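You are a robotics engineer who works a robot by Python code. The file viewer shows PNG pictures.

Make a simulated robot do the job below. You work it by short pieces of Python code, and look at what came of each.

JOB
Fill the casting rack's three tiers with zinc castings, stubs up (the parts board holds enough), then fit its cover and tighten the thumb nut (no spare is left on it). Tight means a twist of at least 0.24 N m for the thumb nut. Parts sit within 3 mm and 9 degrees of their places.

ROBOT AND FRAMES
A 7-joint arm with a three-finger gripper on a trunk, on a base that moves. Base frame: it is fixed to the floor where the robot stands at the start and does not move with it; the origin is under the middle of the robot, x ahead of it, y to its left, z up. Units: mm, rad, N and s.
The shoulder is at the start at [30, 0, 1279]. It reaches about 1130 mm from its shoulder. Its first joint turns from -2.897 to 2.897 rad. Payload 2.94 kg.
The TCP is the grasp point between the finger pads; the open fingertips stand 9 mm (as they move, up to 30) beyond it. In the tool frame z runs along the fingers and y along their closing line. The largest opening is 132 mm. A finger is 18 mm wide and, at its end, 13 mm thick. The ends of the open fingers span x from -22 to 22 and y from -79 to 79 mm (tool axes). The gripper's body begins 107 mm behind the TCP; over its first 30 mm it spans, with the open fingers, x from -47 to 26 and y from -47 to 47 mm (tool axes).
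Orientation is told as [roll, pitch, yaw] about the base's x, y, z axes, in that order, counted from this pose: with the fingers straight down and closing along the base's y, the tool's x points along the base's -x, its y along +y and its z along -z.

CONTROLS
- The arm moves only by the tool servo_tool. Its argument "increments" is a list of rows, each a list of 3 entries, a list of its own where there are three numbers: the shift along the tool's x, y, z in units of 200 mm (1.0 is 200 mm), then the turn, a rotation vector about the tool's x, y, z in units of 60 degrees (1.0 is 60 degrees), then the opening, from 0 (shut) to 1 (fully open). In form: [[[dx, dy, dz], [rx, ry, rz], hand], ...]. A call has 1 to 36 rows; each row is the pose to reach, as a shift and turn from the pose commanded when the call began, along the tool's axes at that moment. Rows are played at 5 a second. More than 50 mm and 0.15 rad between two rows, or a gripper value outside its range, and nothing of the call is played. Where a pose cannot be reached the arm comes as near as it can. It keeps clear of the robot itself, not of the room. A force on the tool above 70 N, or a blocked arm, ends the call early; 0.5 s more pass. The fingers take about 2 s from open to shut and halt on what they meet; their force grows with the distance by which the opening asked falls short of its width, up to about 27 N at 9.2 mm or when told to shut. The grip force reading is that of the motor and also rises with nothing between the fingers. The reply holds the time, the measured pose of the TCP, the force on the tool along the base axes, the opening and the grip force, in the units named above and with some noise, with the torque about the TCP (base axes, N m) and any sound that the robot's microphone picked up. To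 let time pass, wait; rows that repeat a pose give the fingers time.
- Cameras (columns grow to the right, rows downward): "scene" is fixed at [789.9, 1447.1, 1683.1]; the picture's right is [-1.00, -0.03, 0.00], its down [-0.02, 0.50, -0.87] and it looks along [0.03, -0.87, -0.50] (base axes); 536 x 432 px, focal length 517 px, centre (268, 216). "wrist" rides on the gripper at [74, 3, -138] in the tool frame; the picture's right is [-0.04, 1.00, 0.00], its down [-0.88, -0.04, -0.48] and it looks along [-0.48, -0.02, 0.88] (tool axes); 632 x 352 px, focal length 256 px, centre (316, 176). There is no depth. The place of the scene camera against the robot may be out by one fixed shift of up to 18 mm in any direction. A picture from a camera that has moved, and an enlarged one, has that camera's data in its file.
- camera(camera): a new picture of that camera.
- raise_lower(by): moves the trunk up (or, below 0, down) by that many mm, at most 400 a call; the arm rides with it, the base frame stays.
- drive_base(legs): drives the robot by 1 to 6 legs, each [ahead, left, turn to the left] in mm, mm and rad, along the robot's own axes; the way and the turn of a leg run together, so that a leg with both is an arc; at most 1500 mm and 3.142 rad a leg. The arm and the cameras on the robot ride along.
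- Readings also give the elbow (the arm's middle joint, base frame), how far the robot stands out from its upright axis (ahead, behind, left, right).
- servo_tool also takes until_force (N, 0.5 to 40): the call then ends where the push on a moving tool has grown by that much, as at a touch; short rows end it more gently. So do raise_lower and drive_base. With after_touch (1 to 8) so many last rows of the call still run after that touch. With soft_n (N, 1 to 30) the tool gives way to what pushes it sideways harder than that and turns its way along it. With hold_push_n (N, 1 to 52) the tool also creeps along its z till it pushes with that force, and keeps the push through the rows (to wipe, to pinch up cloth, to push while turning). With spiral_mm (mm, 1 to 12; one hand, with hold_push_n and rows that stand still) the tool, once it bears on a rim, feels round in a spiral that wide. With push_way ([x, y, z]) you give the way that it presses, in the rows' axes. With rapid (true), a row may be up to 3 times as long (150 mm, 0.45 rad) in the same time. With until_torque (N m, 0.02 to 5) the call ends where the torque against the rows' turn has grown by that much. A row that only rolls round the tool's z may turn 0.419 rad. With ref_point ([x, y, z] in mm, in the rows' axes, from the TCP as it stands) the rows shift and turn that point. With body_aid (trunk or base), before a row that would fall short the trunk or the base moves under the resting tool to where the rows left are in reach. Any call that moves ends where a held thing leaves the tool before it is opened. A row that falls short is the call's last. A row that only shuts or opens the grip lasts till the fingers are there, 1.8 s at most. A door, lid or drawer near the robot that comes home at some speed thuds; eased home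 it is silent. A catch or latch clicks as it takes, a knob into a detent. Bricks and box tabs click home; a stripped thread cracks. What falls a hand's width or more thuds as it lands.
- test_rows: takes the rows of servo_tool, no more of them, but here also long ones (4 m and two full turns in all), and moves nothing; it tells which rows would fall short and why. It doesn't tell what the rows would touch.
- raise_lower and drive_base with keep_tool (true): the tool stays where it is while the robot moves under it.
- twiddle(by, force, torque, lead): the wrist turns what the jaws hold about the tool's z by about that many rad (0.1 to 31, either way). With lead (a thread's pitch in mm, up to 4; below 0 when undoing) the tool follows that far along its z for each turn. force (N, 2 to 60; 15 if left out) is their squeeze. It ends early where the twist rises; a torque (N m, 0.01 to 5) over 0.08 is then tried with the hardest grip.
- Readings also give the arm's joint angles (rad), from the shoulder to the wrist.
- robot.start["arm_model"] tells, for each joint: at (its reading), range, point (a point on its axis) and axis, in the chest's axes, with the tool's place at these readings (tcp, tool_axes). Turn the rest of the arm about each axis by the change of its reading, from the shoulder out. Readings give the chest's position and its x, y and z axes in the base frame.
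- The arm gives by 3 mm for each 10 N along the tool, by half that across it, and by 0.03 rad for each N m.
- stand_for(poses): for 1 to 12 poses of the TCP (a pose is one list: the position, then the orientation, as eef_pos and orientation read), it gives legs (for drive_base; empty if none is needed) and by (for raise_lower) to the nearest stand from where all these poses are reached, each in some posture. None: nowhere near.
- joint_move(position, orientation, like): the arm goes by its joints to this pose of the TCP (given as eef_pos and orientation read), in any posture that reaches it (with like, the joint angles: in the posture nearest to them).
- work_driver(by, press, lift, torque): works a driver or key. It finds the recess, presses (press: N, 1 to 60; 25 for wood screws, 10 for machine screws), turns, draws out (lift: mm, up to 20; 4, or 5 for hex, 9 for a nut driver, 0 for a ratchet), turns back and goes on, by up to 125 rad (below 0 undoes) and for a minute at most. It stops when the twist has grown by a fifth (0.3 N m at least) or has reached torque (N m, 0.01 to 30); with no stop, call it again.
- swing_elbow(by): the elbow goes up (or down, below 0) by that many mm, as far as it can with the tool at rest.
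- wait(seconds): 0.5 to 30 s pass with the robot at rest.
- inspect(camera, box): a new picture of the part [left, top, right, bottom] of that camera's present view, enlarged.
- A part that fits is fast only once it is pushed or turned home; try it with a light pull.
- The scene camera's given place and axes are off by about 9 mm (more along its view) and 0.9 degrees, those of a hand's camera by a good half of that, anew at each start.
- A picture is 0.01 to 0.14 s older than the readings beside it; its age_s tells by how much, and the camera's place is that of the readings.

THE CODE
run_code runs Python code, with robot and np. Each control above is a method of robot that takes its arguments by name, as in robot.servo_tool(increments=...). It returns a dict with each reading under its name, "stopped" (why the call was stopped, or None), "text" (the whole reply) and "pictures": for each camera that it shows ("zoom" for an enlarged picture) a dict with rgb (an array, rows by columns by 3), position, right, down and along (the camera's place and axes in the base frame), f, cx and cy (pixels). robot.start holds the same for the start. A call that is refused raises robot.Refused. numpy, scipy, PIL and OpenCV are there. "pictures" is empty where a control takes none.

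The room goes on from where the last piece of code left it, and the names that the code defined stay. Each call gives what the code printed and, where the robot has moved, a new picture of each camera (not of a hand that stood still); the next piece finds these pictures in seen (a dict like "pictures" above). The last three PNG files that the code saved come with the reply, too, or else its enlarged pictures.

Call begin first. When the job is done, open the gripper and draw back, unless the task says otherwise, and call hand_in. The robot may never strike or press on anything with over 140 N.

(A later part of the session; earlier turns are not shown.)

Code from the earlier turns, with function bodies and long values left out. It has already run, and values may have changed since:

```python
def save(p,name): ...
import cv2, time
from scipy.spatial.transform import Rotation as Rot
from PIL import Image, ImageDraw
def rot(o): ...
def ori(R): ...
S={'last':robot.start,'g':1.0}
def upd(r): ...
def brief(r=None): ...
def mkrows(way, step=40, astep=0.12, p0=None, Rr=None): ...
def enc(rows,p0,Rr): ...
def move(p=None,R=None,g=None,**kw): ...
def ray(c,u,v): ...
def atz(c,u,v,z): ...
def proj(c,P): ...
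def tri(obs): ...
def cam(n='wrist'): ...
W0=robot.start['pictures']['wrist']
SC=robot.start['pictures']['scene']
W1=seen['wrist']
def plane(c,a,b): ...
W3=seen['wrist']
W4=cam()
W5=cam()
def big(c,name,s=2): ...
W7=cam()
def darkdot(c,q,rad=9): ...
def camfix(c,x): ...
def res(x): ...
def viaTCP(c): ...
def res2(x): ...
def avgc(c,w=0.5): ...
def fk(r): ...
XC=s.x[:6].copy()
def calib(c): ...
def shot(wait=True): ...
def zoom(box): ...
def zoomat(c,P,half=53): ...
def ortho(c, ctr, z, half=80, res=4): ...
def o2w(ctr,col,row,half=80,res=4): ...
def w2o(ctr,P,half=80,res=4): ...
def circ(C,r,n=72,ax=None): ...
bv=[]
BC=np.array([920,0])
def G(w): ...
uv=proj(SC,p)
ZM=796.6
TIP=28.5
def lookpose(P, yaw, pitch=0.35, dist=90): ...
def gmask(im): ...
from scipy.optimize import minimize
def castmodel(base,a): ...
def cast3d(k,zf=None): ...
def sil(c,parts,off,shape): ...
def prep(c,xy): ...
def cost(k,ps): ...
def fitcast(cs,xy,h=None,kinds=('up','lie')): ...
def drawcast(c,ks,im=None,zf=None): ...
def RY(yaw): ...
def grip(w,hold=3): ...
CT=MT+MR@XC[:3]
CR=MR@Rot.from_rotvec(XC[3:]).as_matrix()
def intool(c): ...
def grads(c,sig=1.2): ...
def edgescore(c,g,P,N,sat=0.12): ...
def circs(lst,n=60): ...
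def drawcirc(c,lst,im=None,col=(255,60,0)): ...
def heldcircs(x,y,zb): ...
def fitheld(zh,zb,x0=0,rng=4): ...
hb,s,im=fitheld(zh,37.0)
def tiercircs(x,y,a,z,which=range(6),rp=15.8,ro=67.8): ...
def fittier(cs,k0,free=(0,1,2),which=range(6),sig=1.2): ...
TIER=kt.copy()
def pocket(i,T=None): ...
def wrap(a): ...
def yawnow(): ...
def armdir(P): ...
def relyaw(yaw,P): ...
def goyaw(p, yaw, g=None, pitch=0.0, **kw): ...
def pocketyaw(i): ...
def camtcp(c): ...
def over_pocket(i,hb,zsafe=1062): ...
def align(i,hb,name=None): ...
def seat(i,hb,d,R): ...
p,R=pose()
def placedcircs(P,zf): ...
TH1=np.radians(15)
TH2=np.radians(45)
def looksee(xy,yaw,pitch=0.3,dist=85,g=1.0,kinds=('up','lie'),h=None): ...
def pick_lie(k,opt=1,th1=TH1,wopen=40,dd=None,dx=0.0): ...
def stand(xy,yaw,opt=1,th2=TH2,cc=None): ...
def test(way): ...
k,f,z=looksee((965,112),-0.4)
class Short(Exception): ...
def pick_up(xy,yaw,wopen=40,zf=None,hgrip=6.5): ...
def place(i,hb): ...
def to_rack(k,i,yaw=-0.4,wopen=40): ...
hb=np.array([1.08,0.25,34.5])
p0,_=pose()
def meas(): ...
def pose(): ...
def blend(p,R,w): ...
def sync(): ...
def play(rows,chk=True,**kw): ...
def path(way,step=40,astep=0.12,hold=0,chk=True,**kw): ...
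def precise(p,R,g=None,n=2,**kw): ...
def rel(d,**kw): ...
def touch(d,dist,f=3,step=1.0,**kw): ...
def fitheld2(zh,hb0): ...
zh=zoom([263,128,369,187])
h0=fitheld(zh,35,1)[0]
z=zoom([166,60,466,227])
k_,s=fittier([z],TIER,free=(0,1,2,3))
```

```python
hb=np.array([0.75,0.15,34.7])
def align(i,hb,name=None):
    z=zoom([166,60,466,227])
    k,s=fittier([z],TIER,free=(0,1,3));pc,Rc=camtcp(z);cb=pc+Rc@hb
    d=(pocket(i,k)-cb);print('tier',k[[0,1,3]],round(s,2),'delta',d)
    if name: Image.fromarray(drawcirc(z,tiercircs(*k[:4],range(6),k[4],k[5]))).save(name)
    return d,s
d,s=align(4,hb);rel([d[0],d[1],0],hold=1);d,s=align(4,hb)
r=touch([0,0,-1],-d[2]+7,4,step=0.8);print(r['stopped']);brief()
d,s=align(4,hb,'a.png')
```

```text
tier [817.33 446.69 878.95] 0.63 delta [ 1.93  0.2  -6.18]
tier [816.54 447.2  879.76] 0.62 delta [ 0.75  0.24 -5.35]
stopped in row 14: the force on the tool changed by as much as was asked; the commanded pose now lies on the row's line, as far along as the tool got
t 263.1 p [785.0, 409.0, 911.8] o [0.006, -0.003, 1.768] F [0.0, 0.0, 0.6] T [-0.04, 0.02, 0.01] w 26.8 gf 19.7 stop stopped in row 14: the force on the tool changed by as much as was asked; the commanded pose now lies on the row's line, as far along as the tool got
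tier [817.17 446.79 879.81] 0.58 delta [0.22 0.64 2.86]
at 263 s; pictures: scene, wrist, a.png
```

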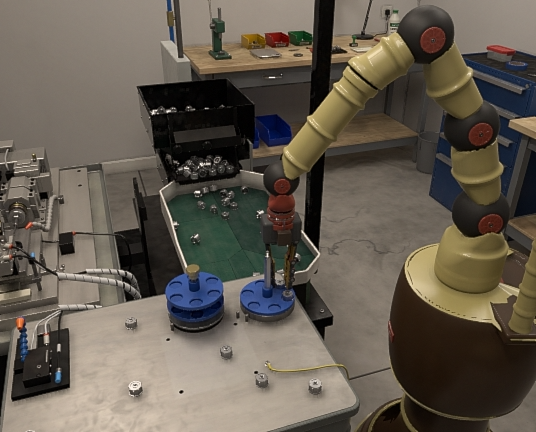

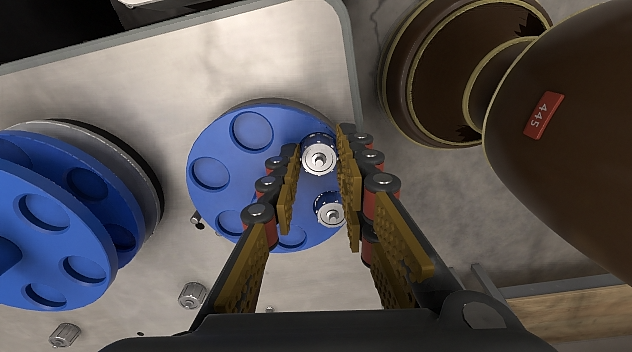

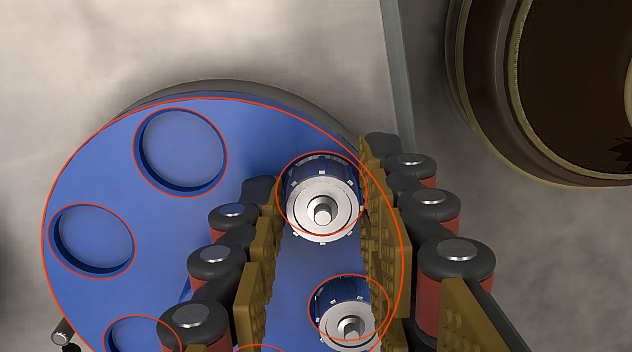

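```python
def release_up(zsafe=1062):
    grip(33,hold=2)
    rel([0,0,24],step=12)
    z=zoom([246,90,386,168])
    p,R=pose();move([p[0],p[1],zsafe],R)
    return z
def over_pocket(i,hb,zsafe=1062,yaw=None):
    P=pocket(i);yaw=pocketyaw(i) if yaw is None else yaw;R=RY(yaw);p,_=pose()
    if p[2]<zsafe-5: move([p[0],p[1],zsafe])
    tgt=P-R@hb
    goyaw([tgt[0],tgt[1],zsafe],yaw)
    r=move(tgt+[0,0,40],R,step=30)
    r=move(tgt+[0,0,6],R,step=8,until_force=6)
    if r['stopped']: brief();raise Short('touch above pocket')
    return tgt,R
def insert(i,hb):
    for att in range(4):
        for j in range(3):
            d,s=align(i,hb)
            if np.hypot(*d[:2])>4 or s<0.42: raise Short('align')
            if np.hypot(*d[:2])<0.8: break
            rel([d[0],d[1],0],hold=1)
        r=touch([0,0,-1],-d[2]+6.5,4.5,step=0.9)
        d,s=align(i,hb)
        if 2.0<d[2]<5.5 and np.hypot(*d[:2])<1.6: return d
        print('retry');rel([0,0,4+d[2]],hold=1)
    raise Short('not seated')
def place(i,hb):
    over_pocket(i,hb);insert(i,hb);return release_up()
def pick_up(xy,yaw,wopen=40,zf=None,hgrip=6.5):
    zf=ZM if zf is None else zf
    R=RY(yaw)
    goyaw([xy[0],xy[1],zf+TIP+62],yaw,G(wopen))
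    r=move(np.array([xy[0],xy[1],zf+TIP+28]),R,hold=1)
    r=move([xy[0],xy[1],zf+TIP+hgrip],R,step=7,until_force=4.5)
    if r['stopped']: brief(); raise Short('touch on way down')
    r=grip(19)
    p,Rm=pose();zb=p[2]-zf
    if not 25.5<r['grip_width']<29.5: brief(); raise Short('width')
    rel([0,0,25],step=12);rel([0,0,45])
    zh=zoom([263,128,369,187]);hb,s,im=fitheld(zh,zb,0.5,3.5)
    o=max(fitheld2(zh,hb),key=lambda t:t[3]);hb2=np.array([o[1],o[2],o[0]])
    print('held',hb,hb2,'score',round(s,2),'w',r['grip_width'])
    if abs(hb2[2]-hb[2])<2.5: hb=0.3*hb+0.7*hb2
    return hb,s,im
z=release_up();save(z,'a.png')
p,R=pose();uv=proj(SC,p)
goyaw([860,330,1062],0.0,1.0)
p,R=pose();uv=proj(SC,p)
z=robot.inspect(camera='scene',box=[int(uv[0]-80),int(uv[1]-105),int(uv[0]+80),int(uv[1]+25)])['pictures']['zoom']
im=z['rgb'].copy()
for P in [(0,0,0),(0,0,-107),(74,3,-138),(100,0,-138),(-70,0,-160)]:
    q=proj(z,p+R@np.array(P,float));cv2.circle(im,(int(q[0]),int(q[1])),3,(0,255,0),-1)
Image.fromarray(im).save('b.png')
```

```text
at 270 s; pictures: scene, wrist, a.png, b.png
```

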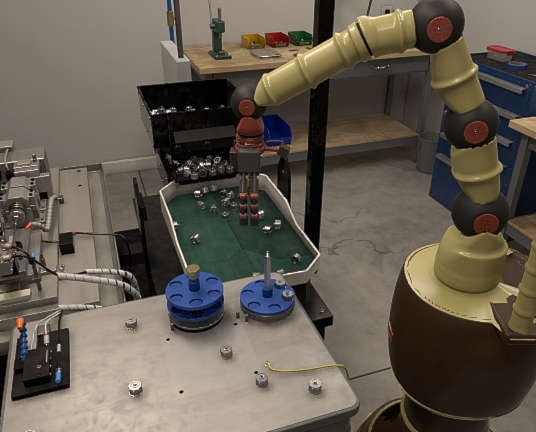

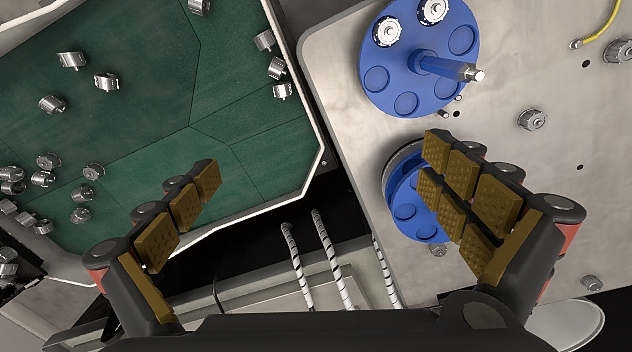

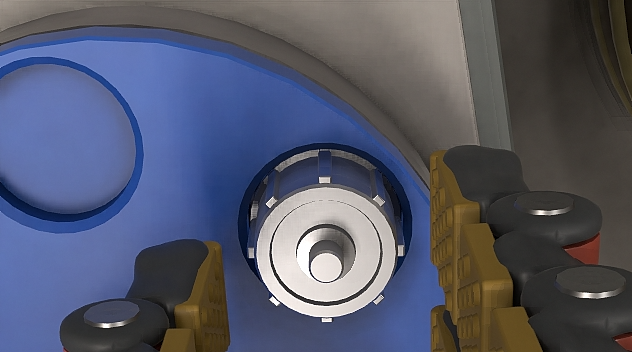

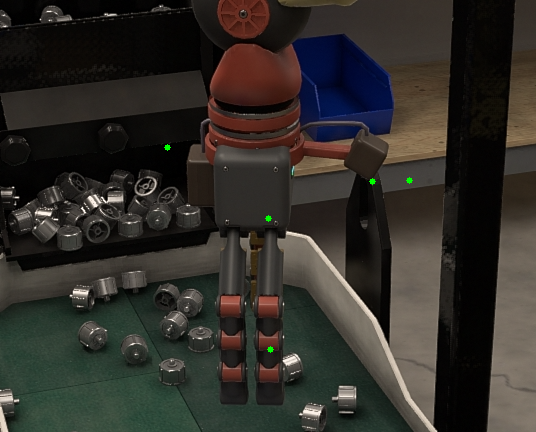

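```python
init={3:(1052,80),4:(739,180),5:(854,277),6:(823,272),7:(787,263),8:(827,18),9:(794,-18),10:(856,-80),11:(973,-75),12:(950,-144),13:(1017,-116),14:(1064,-145),15:(981,-171),16:(996,-235),17:(969,-223),18:(921,-268),19:(1088,-232),20:(1066,-253),21:(1036,-275),22:(1133,-2)}
use={3:[2,3],4:[0,1],5:[1],6:[1],7:[1],8:[2,3],9:[2,3],10:[2],22:[2]}
CAST={}
for n,xy in init.items():
    cs=[bv[i] for i in use.get(n,[2,3])]
    k,f,o=fitcast(cs,xy);CAST[n]=k;print(n,k[:2],np.degrees(k[2:]),round(f),[round(t[0]) for t in o][:5])
ims=[]
for c in (bv[1],bv[3]):
    c2=dict(c);c2['rgb']=cv2.resize(c['rgb'],None,fx=2,fy=2,interpolation=cv2.INTER_CUBIC);c2['f']*=2;c2['cx']*=2;c2['cy']*=2
    ims.append(drawcast(c2,list(CAST.values())))
Image.fromarray(np.vstack(ims)).save('a.png')
```

```text
3 [1052.25   78.15] [72.98] 67 [67, 68, 95, 95, 112]
4 [738.4  180.82] [250.4] 64 [64, 64, 99, 99, 124]
5 [817.01 333.2 ] [285.33] 0 [0, 59, 61, 69, 71]
6 [820.9  273.37] [196.56] 61 [61, 62, 64, 66, 66]
7 [763. 290.] [] 0 [0, 0, 0, 0, 0]
8 [825.1   16.65] [344.27] 56 [56, 56, 70, 70, 79]
9 [793.46 -19.14] [1.6] 65 [65, 70, 70, 72, 72]
10 [854.64 -81.35] [35.3] 59 [59, 60, 62, 63, 63]
11 [973.46 -79.  ] [] 50 [50, 65, 67, 67, 70]
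12 [ 949.99 -148.3 ] [] 54 [54, 68, 68, 70, 70]
13 [1017.01 -116.68] [48.14] 72 [72, 73, 74, 76, 77]
14 [1065.79 -145.6 ] [242.59] 84 [84, 85, 85, 85, 89]
15 [ 981.26 -172.45] [311.65] 63 [63, 64, 64, 67, 69]
16 [ 995.05 -241.74] [] 69 [69, 73, 73, 73, 73]
17 [ 967.82 -224.5 ] [253.5] 72 [72, 72, 73, 74, 74]
18 [ 919.87 -268.92] [218.74] 79 [79, 81, 82, 83, 84]
19 [1087.63 -234.05] [346.32] 75 [75, 76, 80, 81, 81]
20 [1121.41 -321.62] [] 0 [0, 82, 82, 84, 85]
21 [1050.48 -385.81] [] 0 [0, 82, 84, 84, 85]
22 [1134.48   -1.59] [263.86] 67 [67, 70, 72, 72, 72]
at 270 s; pictures: a.png
```

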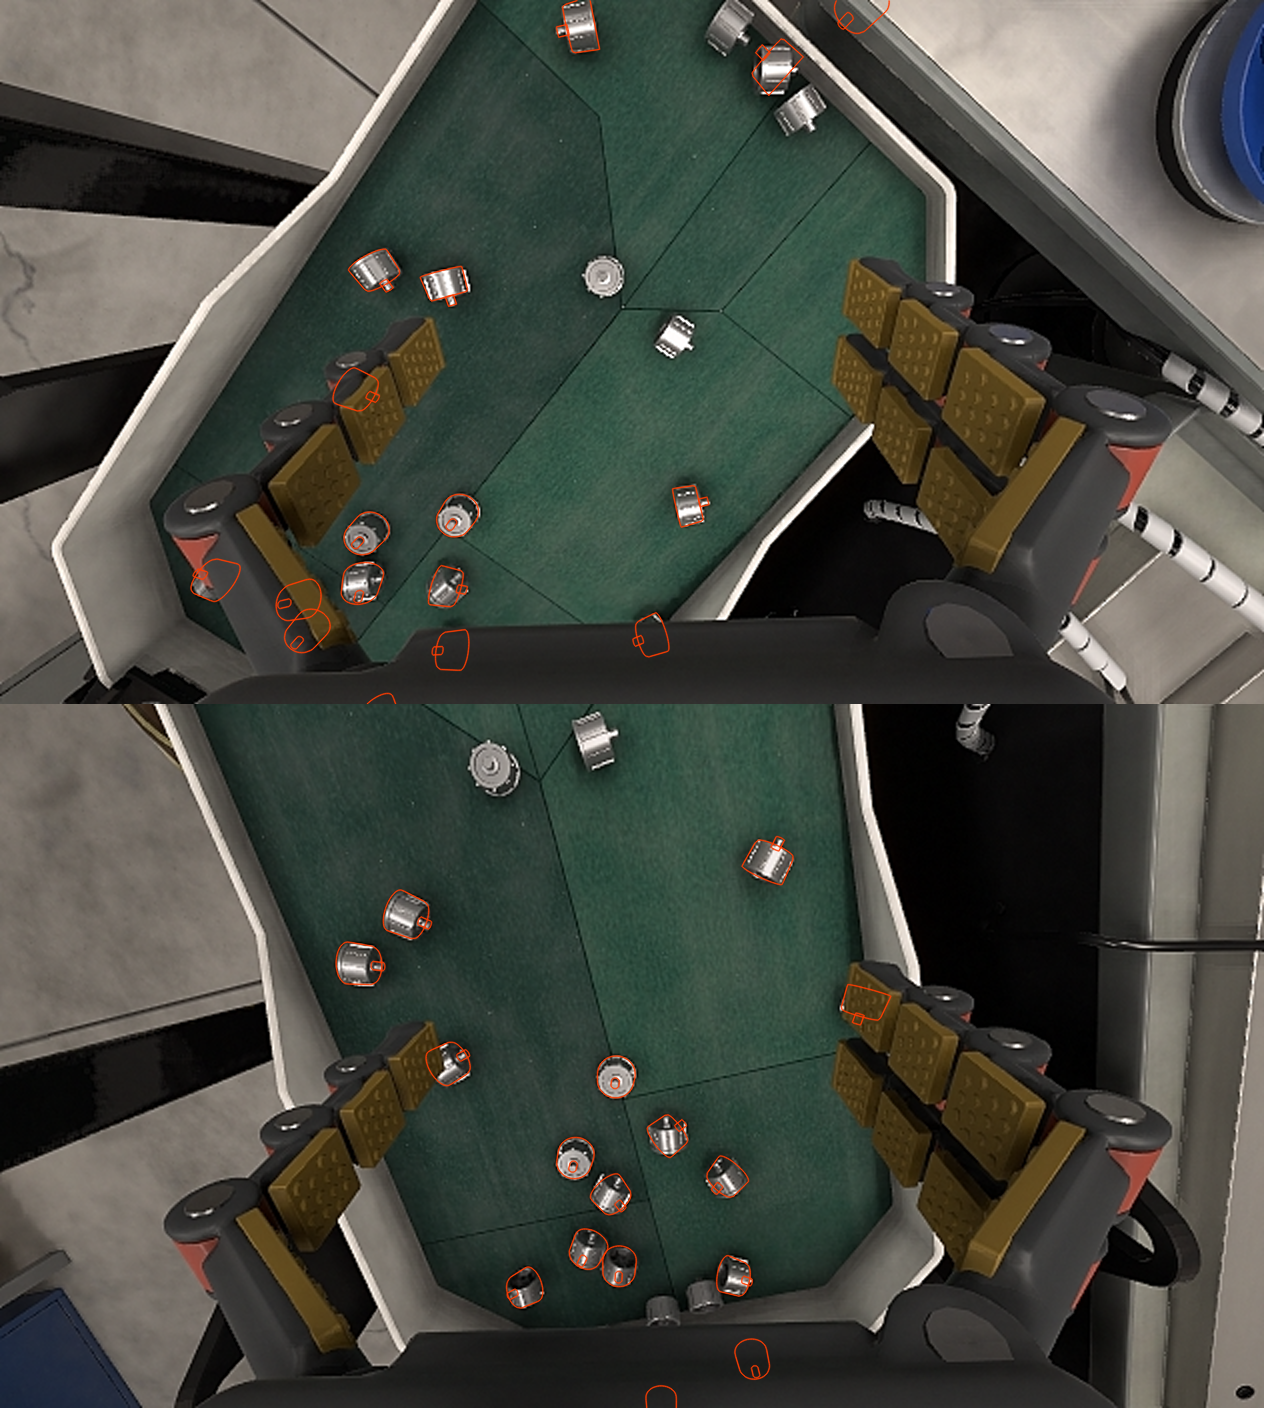

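```python
b0,b1,b2,b3=bv
w3=calib.__globals__['camfix'](W3,XC);w7=camfix(W7,XC);w5=camfix(W5,XC)
print('A',tri([(b0,412,181),(b1,475,95),(w7,477,24)]))
print('B',tri([(b0,416,240),(w7,478,101),(w5,163,168)]))
print('near-left1',tri([(b0,294,76),(w3,260,70)]))
print('near-left2',tri([(b0,233,79),(w3,214,53)]))
print('rise-x start',tri([(b1,164,90),(b2,135,36),(b3,131,117)]))
print('rise-x end',tri([(b1,102,152),(b2,114,122),(b3,141,193)]))
print('far corner -x',tri([(b1,28,274),(b0,50,329),(w7,89,235)]))
print('rise+x start',tri([(b3,433,52),(w7,401,202)]))
print('rise+x end',tri([(b1,383,271),(w7,371,260)]))
Image.fromarray(np.hstack([ortho(b0,BC,ZM,330,1),ortho(b2,BC,ZM,330,1)])).save('a.png')
# post edges
for nm,cs in [('b0',(b0,(0,166),(140,154),(0,216),(140,183)))]: pass
def pl(c,a,b):
    n,d=plane(c,a,b);return n,d
for c,a,b in [(b1,(0,52),(140,96)),(b1,(0,104),(120,112)),(b2,(0,42),(120,66)),(b2,(0,91),(115,91)),(b3,(0,175),(130,150)),(b3,(0,226),(135,176)),(camfix(W1,XC),(272,100),(262,300)),(camfix(W1,XC),(296,100),(295,300))]:
    n,d=pl(c,a,b);m=np.linalg.norm(n[:2]);print((n/m).round(3),round((d-n[2]*900)/m,1),'signed dist of (685,-70):',round((n[:2]@[685,-70]+n[2]*900-d)/m,1))
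```

```text
A (array([943.26, 329.87, 819.73]), [0.2, 0.6, 0.5])
B (array([1034.41,  289.04,  815.1 ]), [0.9, 0.6, 0.6])
near-left1 (array([705.92, 256.48, 793.75]), [0.7, 0.7])
near-left2 (array([662.5 , 172.95, 804.54]), [1.2, 1.2])
rise-x start (array([730.28,  -8.83, 813.8 ]), [0.6, 1.3, 0.7])
rise-x end (array([768.12, -93.83, 860.82]), [1.4, 1.7, 0.8])
far corner -x (array([ 843.3 , -289.72,  859.1 ]), [2.1, 2.5, 2.0])
rise+x start (array([1106.58,  117.02,  807.29]), [0.8, 0.8])
rise+x end (array([ 678.34,  170.92, 1482.  ]), [17.2, 17.2])
[ 0.67 -0.75  0.1 ] 500.8 signed dist of (685,-70): 7.0
[ 0.82 -0.57  0.  ] 637.7 signed dist of (685,-70): -34.5
[ 0.42 -0.91  0.13] 339.8 signed dist of (685,-70): 12.3
[ 0.59 -0.81  0.08] 487.9 signed dist of (685,-70): -29.7
[ 0.31 -0.95  0.06] 268.8 signed dist of (685,-70): 7.2
[ 0.45 -0.89  0.03] 408.7 signed dist of (685,-70): -36.4
[ 0.62 -0.78  0.02] 521.5 signed dist of (685,-70): -40.9
[ 0.71 -0.71  0.01] 513.1 signed dist of (685,-70): 20.3
at 270 s; pictures: a.png
```

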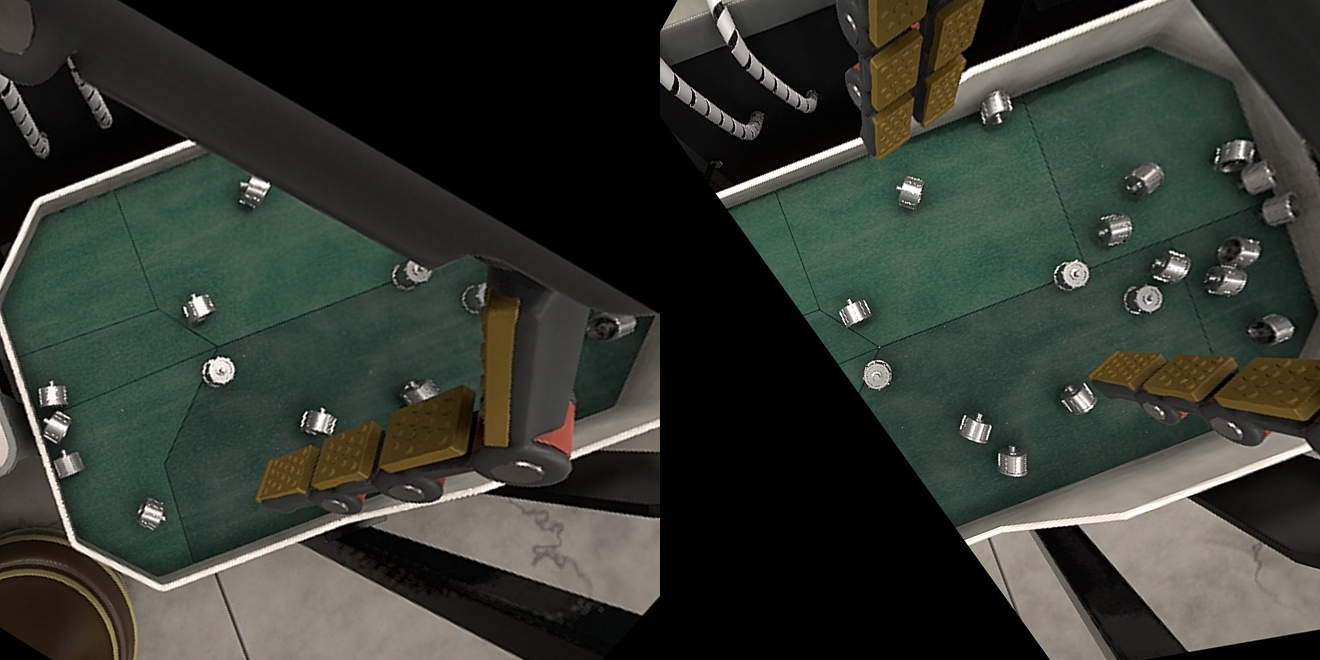

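```python
POST=np.array([690.,-78.]);PR=32
def segd(a,b,P):
    u=b-a;t=np.clip((P-a)@u/(u@u+1e-9),0,1);return np.linalg.norm(a+t*u-P),t*np.linalg.norm(u)
def postclear(p,R,sh=None):
    if sh is None:
        r=S['last'];sh=(np.array(r['chest position'])+np.array(r['chest axes']).T@np.array([25.8,1.8,0]))[:2]
    w=(p-R[:,2]*268)[:2];d,al=segd(sh,w,POST);cl=[d-PR-(62 if al<520 else 48)]
    cl.append(segd(w,(p-R[:,2]*110)[:2],POST)[0]-PR-60)
    cl.append(np.linalg.norm((p+R@[78,0,-150])[:2]-POST)-PR-28)
    hw=S['g']*66+22
    for sy in(-1,1):
        cl.append(segd((p+R@[0,sy*hw,-60])[:2],(p+R@[0,sy*hw,20])[:2],POST)[0]-PR-22)
    return min(cl)
_play=play
def play(rows,chk=True,**kw):
    m=min(postclear(p,R) for p,R,g in rows)
    if m<12: raise Short(f'post clearance {m:.0f}')
    return _play(rows,chk,**kw)
def reach(way):
    p0,Rr=pose();r=robot.test_rows(increments=enc([(np.array(p,float),R,S['g']) for p,R in way],p0,Rr));
    if 'every row is in reach' not in r['text']: raise Short(r['text'])
def pick_lie(k,opt=1,th1=TH1,wopen=40,dd=None,dx=0.0,dy=0.0):
    yaw=k[2] if opt==1 else k[2]+np.pi;pit=th1 if opt==1 else -th1
    if dd is None: dd=(13.9-1.0-(22-dx*np.sign(pit))*abs(np.sin(th1)))/np.cos(th1)
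    R=rot([0,pit,yaw]);cc=np.array([dx,dy,TIP-dd]);t=np.array([k[0],k[1],ZM+13.9])-R@cc
    goyaw(t+[0,0,75],yaw,G(wopen),pit)
    move(t+[0,0,32],R,hold=1)
    r=move(t+[0,0,3],R,step=7,until_force=4.5)
    if r['stopped']: brief();raise Short('touch on way down')
    r=move(t-[0,0,1.5],R,step=1.1,until_force=3)
    if not r['stopped']: rel([0,0,0.5])
    p,Rm=pose();print('at pick err',p-t,bool(r['stopped']))
    r=grip(19)
    rel([0,0,25],step=12);r=rel([0,0,55])
    if not 25.5<r['grip_width']<29.5: brief(); raise Short('width')
def stand(xy,yaw,opt=1,th2=TH2):
    pit=-th2 if opt==1 else th2;R=rot([0,pit,yaw])
    tipc=np.array([xy[0],xy[1],ZM+22*np.sin(th2)+1.0]);t=tipc-R@np.array([0,0,TIP])
    goyaw(t+[0,0,85],yaw,None,pit)
    reach([(t-[0,0,4],R)])
    move(t+[0,0,10],R,step=25)
    r=move(t+[0,0,-3],R,step=1.8,until_force=3)
    p,_=pose();print('release err',p-t,'w',r['grip_width'],bool(r['stopped']))
    move(g=G(30),hold=1);move(g=G(44),hold=2)
    p,_=pose();move(p+[0,0,75]-R[:,2]*10,R,step=25)
def to_board():
    p,R=pose()
    if p[2]>1040: goyaw([900,230,1062],yawnow(),1.0)
REL=(960,110)
def flip_place(k,i,opt=1,**kw):
    pick_lie(k,opt,**kw)
    if opt==1: stand(REL,-0.4)
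    else: stand((REL[0]-12,REL[1]+20),1.3,2)
    k2,f,z=looksee((REL[0]-15,REL[1]+5),-0.4)
    if len(k2)!=2 or f>55: Image.fromarray(drawcast(z,[k2])).save('bad.png');raise Short('not upright')
    return to_rack(k2,i)
to_board()
k,f,z=looksee(CAST[3][:2],0.3,0.4,h=CAST[3][2],kinds=('lie',));ia=drawcast(z,[k])
im=flip_place(k,5);Image.fromarray(np.hstack([ia,im])).save('a.png')
```

```text
clock: 274.6
eef_pos: [1039.1, 82.0, 900.0]
orientation: [0.0, 0.389, 0.285]
force: [-0.1, -0.7, 1.0]
wrist_torque: [0.0, 0.01, -0.01]
grip_width: 131.8
gripper_force: 0.2
joint angles: [0.321, 1.431, -0.187, 0.414, -0.223, 1.794, -0.618]
elbow: [733.2, 240.7, 1150.4]
out of reach, approached as far as the arm can: row 7 (row 7: the arm is stretched; short by 11.0 mm and 0.017 rad)
joints allow a turn about the tool's z of: [3.491, -2.269]
trunk travel left (down, up): [-151.0, 389.0]
robot x, y, heading: [278.3, 381.1, 0.003]
stands out: [915.0, 290.0, 271.0, 383.0]
chest position: [289.0, 379.4, 1086.5]
chest axes: [[1.0, 0.0031, -0.0071], [-0.0031, 1.0, 0.0012], [0.0071, -0.0012, 1.0]]
Traceback (most recent call last):
  File "code25", line 15, in goyaw
    return path([(p0+(p-p0)*(i/n),rot([0,pit0+(pitch-pit0)*i/n,y0+(y1-y0)*i/n]),g) for i in range(1,n+1)],**kw)
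  File "code33", line 33, in path
    return play(rows,chk,**kw)
  File "code38", line 18, in play
    return _play(rows,chk,**kw)
  File "code33", line 25, in play
    if chk: sync();print(r['text']);raise Short(f'{e:.1f} mm {ea:.3f} rad')
                                    ^^^^^^^^^^^^^^^^^^^^^^^^^^^^^^^^^^^^^^^
Short: 9.5 mm 0.019 rad
at 275 s; pictures: scene, wrist
```

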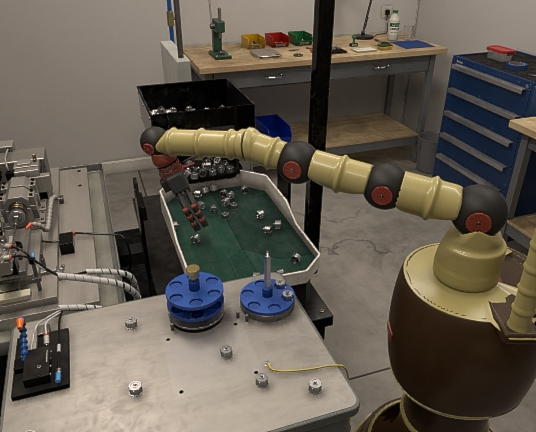

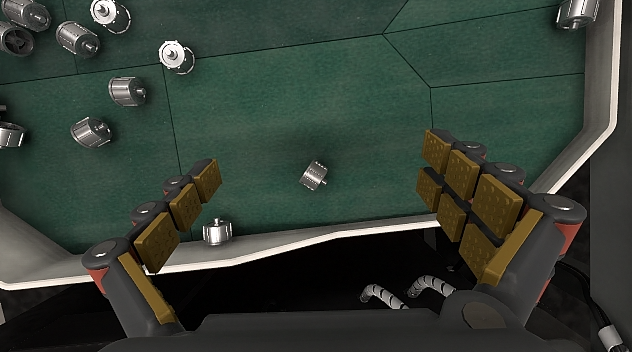

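```python
w4=camfix(W4,XC)
for nm,uv,zz in [('foot end',(379,145),40),('foot tube',(420,160),40),('leg left floor',(322,175),0),('leg left',(318,176),100),('feeder plate corner',(258,152),550),('feeder base',(280,155),100),('feeder base2',(285,158),400),('base front',(316,100),0)]:
    P=atz(w4,*uv,zz);print(nm,P,round(np.hypot(P[0]-380,P[1]-400)))
print(tri([(w4,255,164),(w5,188,14),(b0,0,0)][:2]), tri([(w4,379,144),(camfix(W0,XC),531,89)]),tri([(w4,379,144),(camfix(W1,XC),392,57)]))
```

```text
foot end [626.75 688.19  40.  ] 379
foot tube [713.72 901.71  40.  ] 603
leg left floor [778.77 385.38   0.  ] 399
leg left [768.68 364.73 100.  ] 390
feeder plate corner [614.96 177.82 550.  ] 323
feeder base [654.24 177.61 100.  ] 353
feeder base2 [648.93 244.25 400.  ] 311
base front [379.64 369.07   0.  ] 31
(array([648.76, 179.52, 604.39]), [0.5, 0.5]) (array([619.83, 702.65, -18.8 ]), [3.8, 3.8]) (array([624.06, 697.4 ,  -2.45]), [1.2, 1.2])
at 275 s; pictures: none, as the robot has not moved
```

```python
goyaw([900,230,1062],0.0)
goyaw([760,300,1100],0.0,pitch=0.3)
r=upd(robot.drive_base(legs=[[135,28,0]]));sync();print(r['text'])
goyaw([800,400,1100],0.0,pitch=0.5);c=shot();big(c,'a.png')
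for i in range(6):
    P=pocket(i);R=RY(pocketyaw(i));test([([P[0],P[1],1062],R),([P[0],P[1],910],R)])
```

```text
clock: 277.5
eef_pos: [893.8, 231.9, 1064.1]
orientation: [0.001, -0.005, 0.002]
force: [1.2, -0.3, -0.9]
wrist_torque: [-0.04, 0.01, -0.02]
grip_width: 132.0
gripper_force: 0.1
joint angles: [0.258, 0.367, 0.042, 1.628, 0.002, 1.094, -0.258]
elbow: [515.8, 328.1, 1484.7]
joints allow a turn about the tool's z of: [3.142, -2.618]
trunk travel left (down, up): [-151.0, 389.0]
robot x, y, heading: [278.3, 381.1, 0.003]
stands out: [667.0, 291.0, 272.0, 270.0]
chest position: [286.0, 380.7, 1085.9]
chest axes: [[1.0, 0.0031, -0.0046], [-0.0031, 1.0, 0.0002], [0.0046, -0.0002, 1.0]]
Traceback (most recent call last):
  File "code25", line 15, in goyaw
    return path([(p0+(p-p0)*(i/n),rot([0,pit0+(pitch-pit0)*i/n,y0+(y1-y0)*i/n]),g) for i in range(1,n+1)],**kw)
  File "code33", line 33, in path
    return play(rows,chk,**kw)
  File "code38", line 18, in play
    return _play(rows,chk,**kw)
  File "code33", line 25, in play
    if chk: sync();print(r['text']);raise Short(f'{e:.1f} mm {ea:.3f} rad')
                                    ^^^^^^^^^^^^^^^^^^^^^^^^^^^^^^^^^^^^^^^
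Short: 6.8 mm 0.005 rad
at 278 s; pictures: scene, wrist
```

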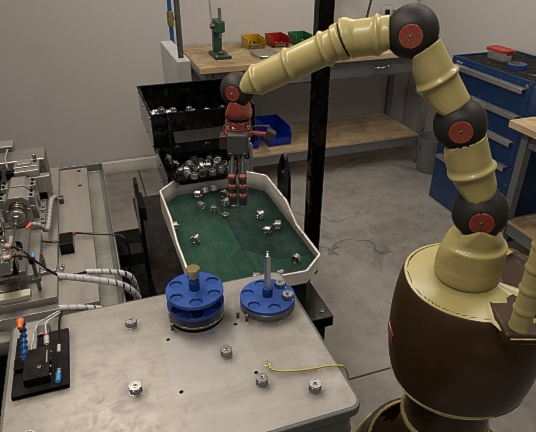

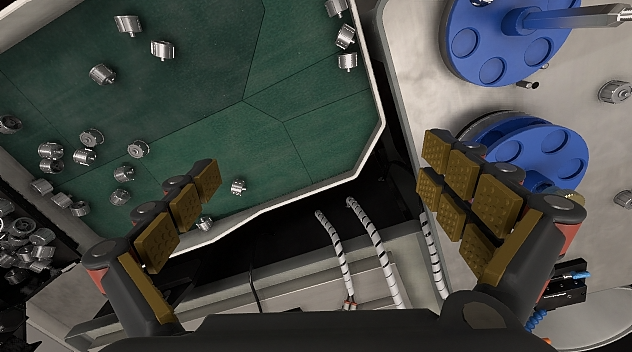

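```python
goyaw([760,300,1100],0.0,pitch=0.3)
r=upd(robot.drive_base(legs=[[135,28,0]]));sync();print(r['text'])
goyaw([800,400,1100],0.0,pitch=0.5);c=shot();big(c,'a.png')
for i in range(6):
    P=pocket(i);R=RY(pocketyaw(i));test([([P[0],P[1],1062],R),([P[0],P[1],910],R)])
z=zoomat(c,TIER[[0,1,3]],130);print(fittier([z],TIER,free=(0,1,2,3)))
```

```text
clock: 281.7
eef_pos: [896.6, 328.8, 1097.9]
orientation: [-0.003, 0.305, 0.001]
force: [0.3, 0.2, 0.0]
wrist_torque: [0.01, 0.04, 0.0]
grip_width: 131.5
gripper_force: 0.0
joint angles: [0.159, 0.211, 0.058, 1.784, -0.049, 1.388, -0.14]
elbow: [589.2, 387.7, 1509.2]
trunk travel left (down, up): [-151.0, 389.0]
robot x, y, heading: [417.9, 410.7, 0.003]
stands out: [614.0, 293.0, 273.0, 270.0]
chest position: [419.7, 410.1, 1086.0]
chest axes: [[1.0, 0.0047, -0.0044], [-0.0047, 1.0, -0.0004], [0.0044, 0.0004, 1.0]]
every row is in reach
every row is in reach
every row is in reach
every row is in reach
every row is in reach
every row is in reach
(array([816.06, 447.52,  -0.16, 879.97,  15.88,  67.86]), np.float64(0.8835961899805834))
at 284 s; pictures: scene, wrist, a.png
```

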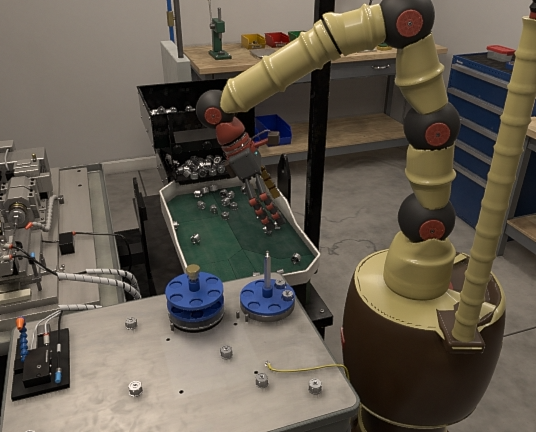

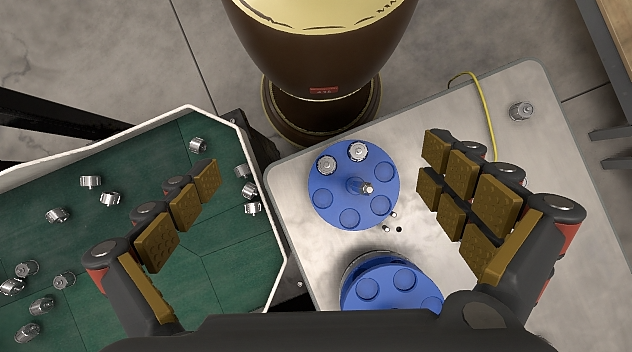

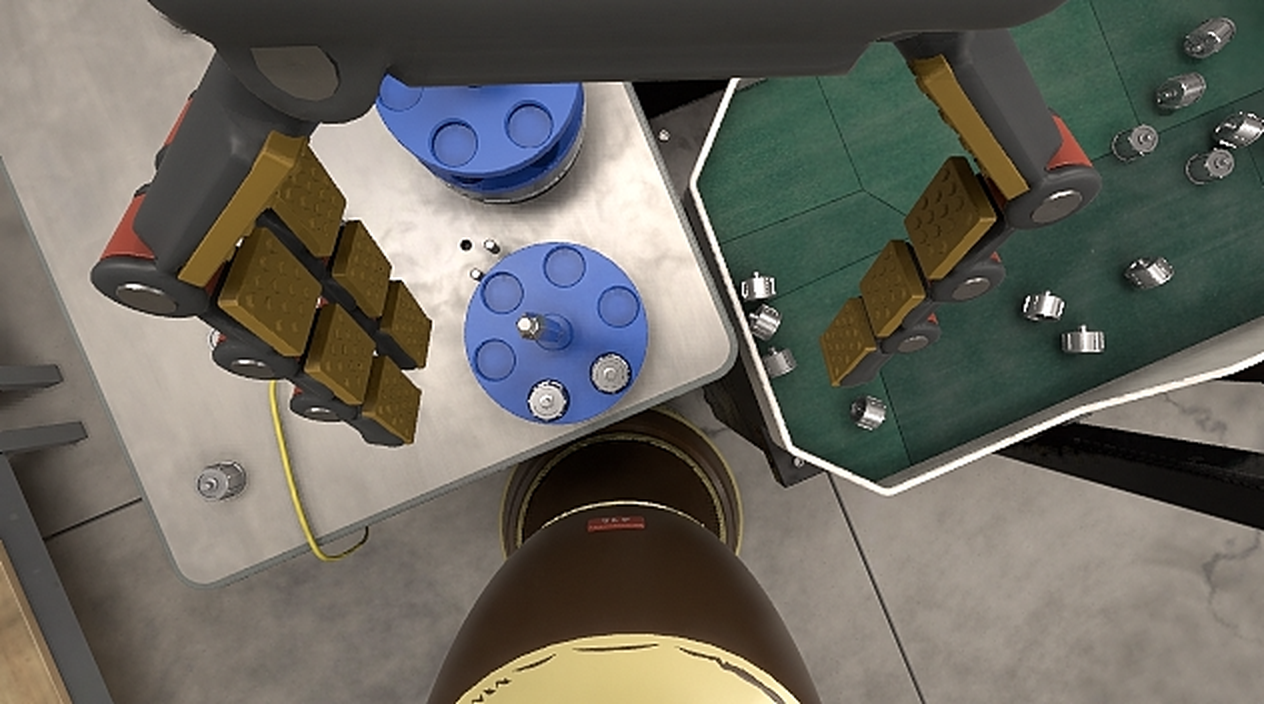

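```python
REL=(975,110)
to_board()
k,f,z=looksee(CAST[3][:2],0.6,0.4,h=CAST[3][2],kinds=('lie',));ia=drawcast(z,[k])
im=flip_place(k,5);Image.fromarray(np.hstack([ia,im])).save('a.png')
```

```text
fit [1052.62   77.58    1.24] 33 [33, 33]
at pick err [ 0.01  0.05 -0.9 ] False
release err [ 0.15 -0.1  -2.83] w 27.7 True
fit [964.98 113.77] 19 [19, 74, 74, 75, 78, 78, 79, 79, 80]
held [ 0.5   0.   35.07] [ 0.48  0.13 35.1 ] score 0.82 w 26.8
tier [816.04 448.02 879.81] 0.47 delta [-1.76  1.61 -4.02]
tier [815.73 447.45 879.22] 0.48 delta [-0.19 -0.47 -4.47]
tier [815.32 446.77 879.98] 0.49 delta [-0.03 -0.66  3.41]
at 339 s; pictures: scene, wrist, a.png
```

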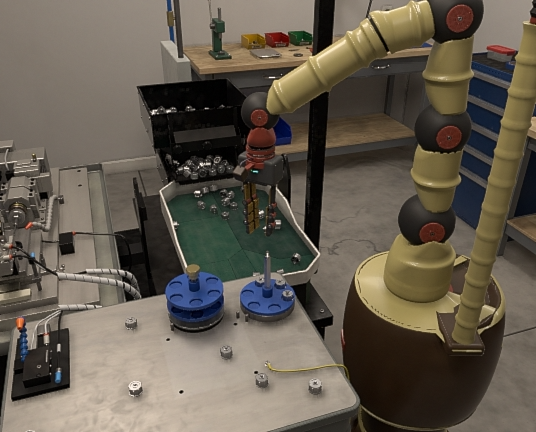

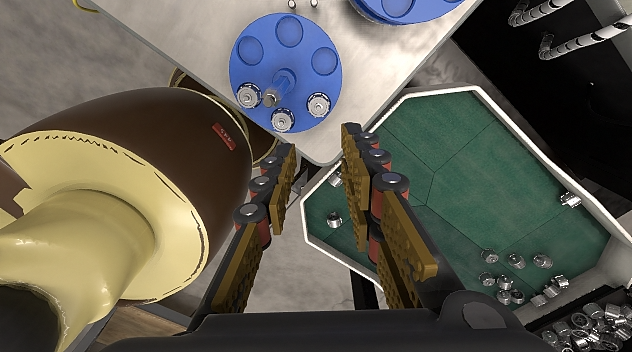

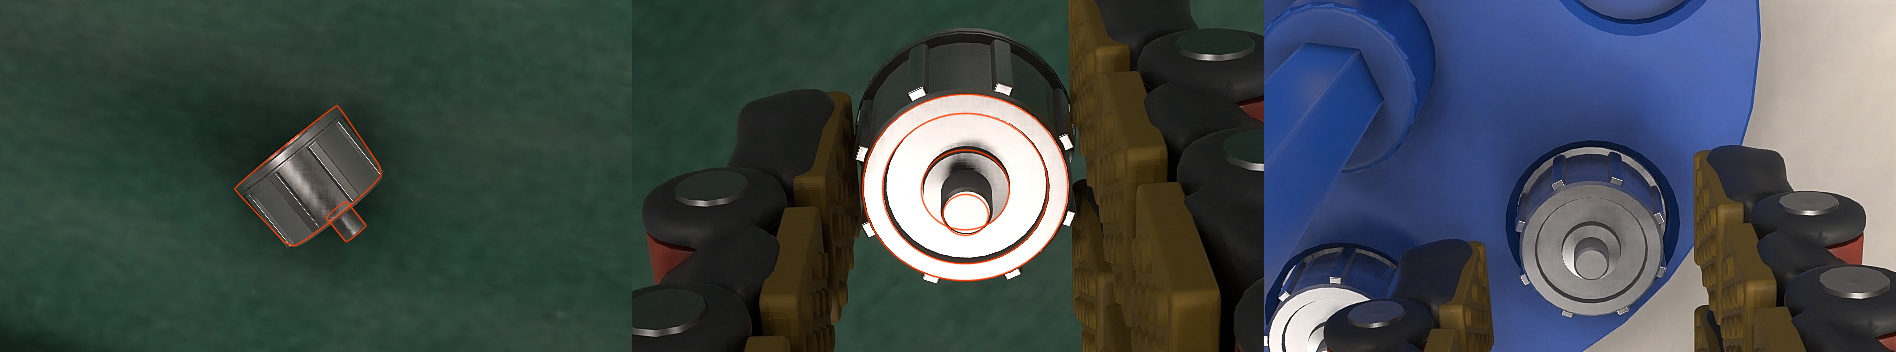

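```python
def align(i,hb,name=None):
    p,R=pose();ct=intool({'f':256.2,'cx':316,'cy':176})
    q=proj(ct,(circ(TIER[[0,1,3]],72)-p)@R);lo=np.maximum(q.min(0),0);hi=np.minimum(q.max(0),[632,310])
    m=(lo+hi)/2;h=max((hi-lo)[0]/2,(hi-lo)[1]/2*632/352);hv=h*352/632
    m=np.clip(m,[h,hv],[632-h,352-hv])
    z=zoom([round(m[0]-h),round(m[1]-hv),round(m[0]+h),round(m[1]+hv)])
    k,s=fittier([z],TIER,free=(0,1,3));pc,Rc=camtcp(z);cb=pc+Rc@hb
    d=(pocket(i,k)-cb);print('tier',k[[0,1,3]],round(s,2),'delta',d)
    if name: Image.fromarray(drawcirc(z,tiercircs(*k[:4],range(6),k[4],k[5]))).save(name)
    return d,s
FLOOR=np.array([(1037,288),(941,325),(712,252),(670,168),(735,-3),(768,-85),(845,-282),(932,-320),(1170,-240),(1203,-157),(1135,26),(1102,114)],float)
WH=np.array([23,23,23,23,23,65,65,65,65,65,65,23],float)
def boxpts(x,y,z,st=3.0):
    g=np.meshgrid(*[np.linspace(a,b,max(2,int(np.ceil((b-a)/st))+1)) for a,b in (x,y,z)]);return np.stack([a.ravel() for a in g],-1)
def handpts(w):
    h=w/2
    return np.vstack([boxpts((-9.5,9.5),(-h-13,-h),(10,TIP)),boxpts((-11.5,11.5),(-h-21,-h),(-60,12)),boxpts((-22,22),(h,h+13),(10,TIP)),boxpts((-24.5,24.5),(h,h+21),(-60,12)),boxpts((-47,26),(-47,47),(-137,-100),12),boxpts((60,95),(-15,20),(-165,-130),12)])
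def castdist(P,k):
    if len(k)==2: b=np.array([k[0],k[1],ZM]);a=np.array([0,0,1.])
    else: a=np.array([np.cos(k[2]),np.sin(k[2]),0]);b=np.array([k[0],k[1],ZM+13.7])-8.5*a
    s=(P-b)@a;r=np.linalg.norm(P-b-s[:,None]*a,axis=1)
    def cyl(s0,s1,rr):
        u=np.maximum(s0-s,s-s1);v=r-rr;return np.hypot(np.maximum(u,0),np.maximum(v,0))+np.minimum(np.maximum(u,v),0)
    return np.minimum(cyl(0,17,14),cyl(17,23.3,2.8)).min()
def walldist(P):
    m=1e9
    for i in range(len(FLOOR)):
        a,b=FLOOR[i],FLOOR[(i+1)%len(FLOOR)];u=b-a;t=np.clip((P[:,:2]-a)@u/(u@u),0,1)
        n=np.array([u[1],-u[0]])/np.linalg.norm(u)
        dxy=np.linalg.norm(P[:,:2]-(a+3*n+t[:,None]*u),axis=1)-3;hh=ZM+WH[i]+t*(WH[(i+1)%len(FLOOR)]-WH[i]);dz=P[:,2]-hh
        m=min(m,(np.hypot(np.maximum(dxy,0),np.maximum(dz,0))+np.minimum(np.maximum(dxy,dz),0)).min())
    return m
def clear(p,R,w,skip=()):
    P=p+handpts(w)@R.T
    o=sorted((castdist(P,k),n) for n,k in CAST.items() if n not in skip and np.hypot(*(k[:2]-p[:2]))<250)
    return (round(float(o[0][0]),1),o[0][1]) if o else None,round(float(walldist(P)),1),round(float(postclear(p,R)))
def liepose(k,opt=1,th1=TH1,dx=0,dy=0):
    yaw=k[2] if opt==1 else k[2]+np.pi;pit=th1 if opt==1 else -th1
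    dd=(13.9-1.0-(22-dx*np.sign(pit))*abs(np.sin(th1)))/np.cos(th1)
    R=rot([0,pit,yaw]);return np.array([k[0],k[1],ZM+13.9])-R@np.array([dx,dy,TIP-dd]),R
def options(n,w=37,**kw):
    k=CAST[n]
    for opt in(1,2):
        p,R=liepose(k,opt,**kw);print(n,'opt',opt,'relyaw',round(np.degrees(relyaw(k[2]+(opt-1)*np.pi,p))),clear(p,R,w,(n,)))
del CAST[3]
CAST[5]=np.array([854,277,0.05]);CAST[6]=np.array([823,273,-0.7]);CAST[7]=np.array([787,262,0.1]);CAST[20]=np.array([1066,-253,-1.2]);CAST[21]=np.array([1036,-272,-1.2])
for n in (4,8,9,10): options(n)
```

```text
4 opt 1 relyaw -73 ((53.3, 7), 15.4, 96)
4 opt 2 relyaw 107 ((64.0, 7), 14.9, 86)
8 opt 1 relyaw 28 ((4.0, 9), 59.9, 84)
8 opt 2 relyaw -152 ((-3.3, 9), 49.9, 84)
9 opt 1 relyaw 50 ((-4.4, 8), 26.3, 33)
9 opt 2 relyaw -130 ((6.8, 8), 14.5, 53)
10 opt 1 relyaw 83 ((32.1, 9), 51.9, 81)
10 opt 2 relyaw -97 ((32.2, 9), 63.6, 91)
at 339 s; pictures: none, as the robot has not moved
```

```python
def job(n,i,lookyaw,lookpitch=0.42,opt=1,w=38,**kw):
    to_board()
    k,f,z=looksee(CAST[n][:2],lookyaw,lookpitch);ia=drawcast(z,[k]);Image.fromarray(ia).save('look.png')
    if len(k)!=len(CAST[n]) or f>58 or np.hypot(*(k[:2]-CAST[n][:2]))>6 or (len(k)==3 and abs(wrap(k[2]-CAST[n][2]))>0.4): raise Short('look differs')
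    CAST[n]=k
    if len(k)==3:
        p,R=liepose(k,opt,**kw);cl=clear(p,R,w,(n,));print('clear',cl)
        if (cl[0] and cl[0][0]<1.5) or cl[1]<1.5: raise Short('clearance')
        reach([(p+[0,0,75],R)]) if abs(wrap(yawnow()-k[2]-(opt-1)*np.pi))<2.5 else None
        del CAST[n];im=flip_place(k,i,opt,wopen=w,**kw)
    else:
        del CAST[n];im=to_rack(k,i,lookyaw,w)
    return cv2.resize(np.hstack([ia,im]),None,fx=0.6,fy=0.6,interpolation=cv2.INTER_AREA)
ims=[job(8,0,0.1,w=36)]
Image.fromarray(np.vstack(ims)).save('a.png')
ims.append(job(9,1,0.1))
Image.fromarray(np.vstack(ims)).save('a.png')
```

```text
fit [824.09  17.22  -0.31] 27 [27, 27, 69, 69, 96, 107, 107, 107, 108]
clear ((2.0, 9), 58.6, 54)
at pick err [ 0.31 -0.16 -0.44] True
release err [ 0.13  0.06 -1.83] w 27.4 True
fit [963.68 115.66] 20 [20, 76, 76, 78, 79, 79, 79, 80, 81]
held [ 0.5   0.   34.75] [ 1.08  0.12 33.8 ] score 0.82 w 26.8
tier [815.96 446.44 879.68] 0.71 delta [-1.77  0.01 -4.17]
tier [815.02 446.61 879.23] 0.71 delta [ 0.04  0.17 -4.75]
tier [815.76 445.79 880.06] 0.71 delta [-0.   -0.01 -1.83]
retry
tier [816.16 446.39 881.  ] 0.71 delta [ 0.05  0.03 -3.54]
tier [815.69 446.35 879.18] 0.72 delta [ 0.17 -0.04 -2.05]
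retry
tier [815.99 446.73 879.86] 0.71 delta [ 0.16  0.1  -3.01]
tier [815.39 446.25 879.98] 0.72 delta [ 0.21 -0.15 -1.24]
retry
tier [816.5  446.64 880.02] 0.71 delta [ 0.53 -0.12 -3.73]
tier [815.71 446.83 879.71] 0.71 delta [ 0.17 -0.35 -1.39]
retry
Traceback (most recent call last):
  File "code38", line 56, in flip_place
    return to_rack(k2,i)
  File "code31", line 30, in to_rack
    z=place(i,hb);return np.hstack([im,z['rgb']])
  File "code35", line 29, in place
    over_pocket(i,hb);insert(i,hb);return release_up()
                      ~~~~~~^^^^^^
  File "code35", line 27, in insert
    raise Short('not seated')
Short: not seated
at 396 s; pictures: scene, wrist, look.png
```

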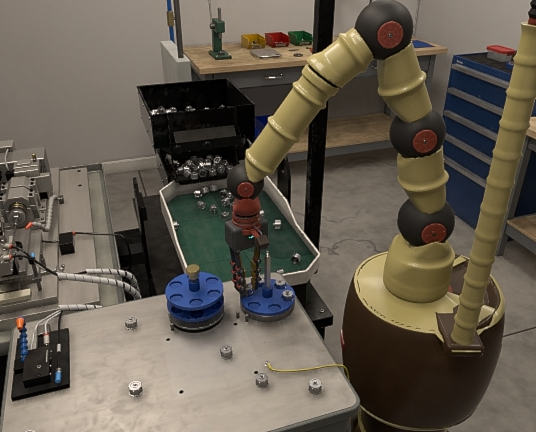

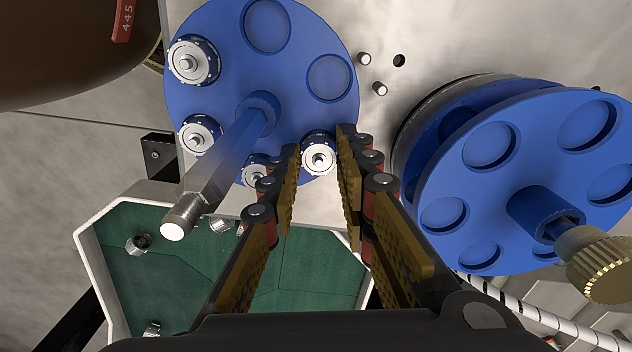

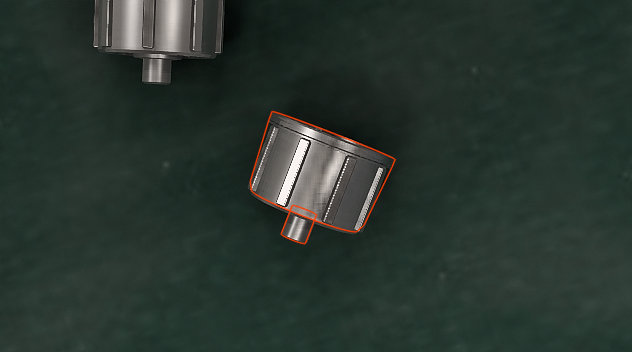

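```python
zh=zoom([263,118,369,177]);h0=fitheld(zh,35,0.5)[0];print(h0);print([tuple(map(float,t)) for t in fitheld2(zh,h0)])
ct=intool(zh)
ims=[zh['rgb']]
ims.append(drawcirc(ct,[((0.45,0.1,35),13.9),((0.45,0.1,33.2),13.9)]+heldcircs(0.45,0.1,35)))
Image.fromarray(np.vstack(ims)).resize((1264,1408),Image.LANCZOS).save('a.png')
```

```text
[ 0.25  0.   35.  ]
[(31.0, 2.2, 0.2, 0.585), (32.0, 1.72, 0.17, 0.64), (33.0, 1.38, 0.13, 0.691), (34.0, 0.81, 0.13, 0.693), (35.0, 0.36, 0.07, 0.692), (36.0, -0.12, 0.07, 0.649), (37.0, -0.6, 0.04, 0.563), (38.0, -1.24, -0.21, 0.497), (39.0, -1.81, -0.22, 0.468)]
at 396 s; pictures: a.png
```

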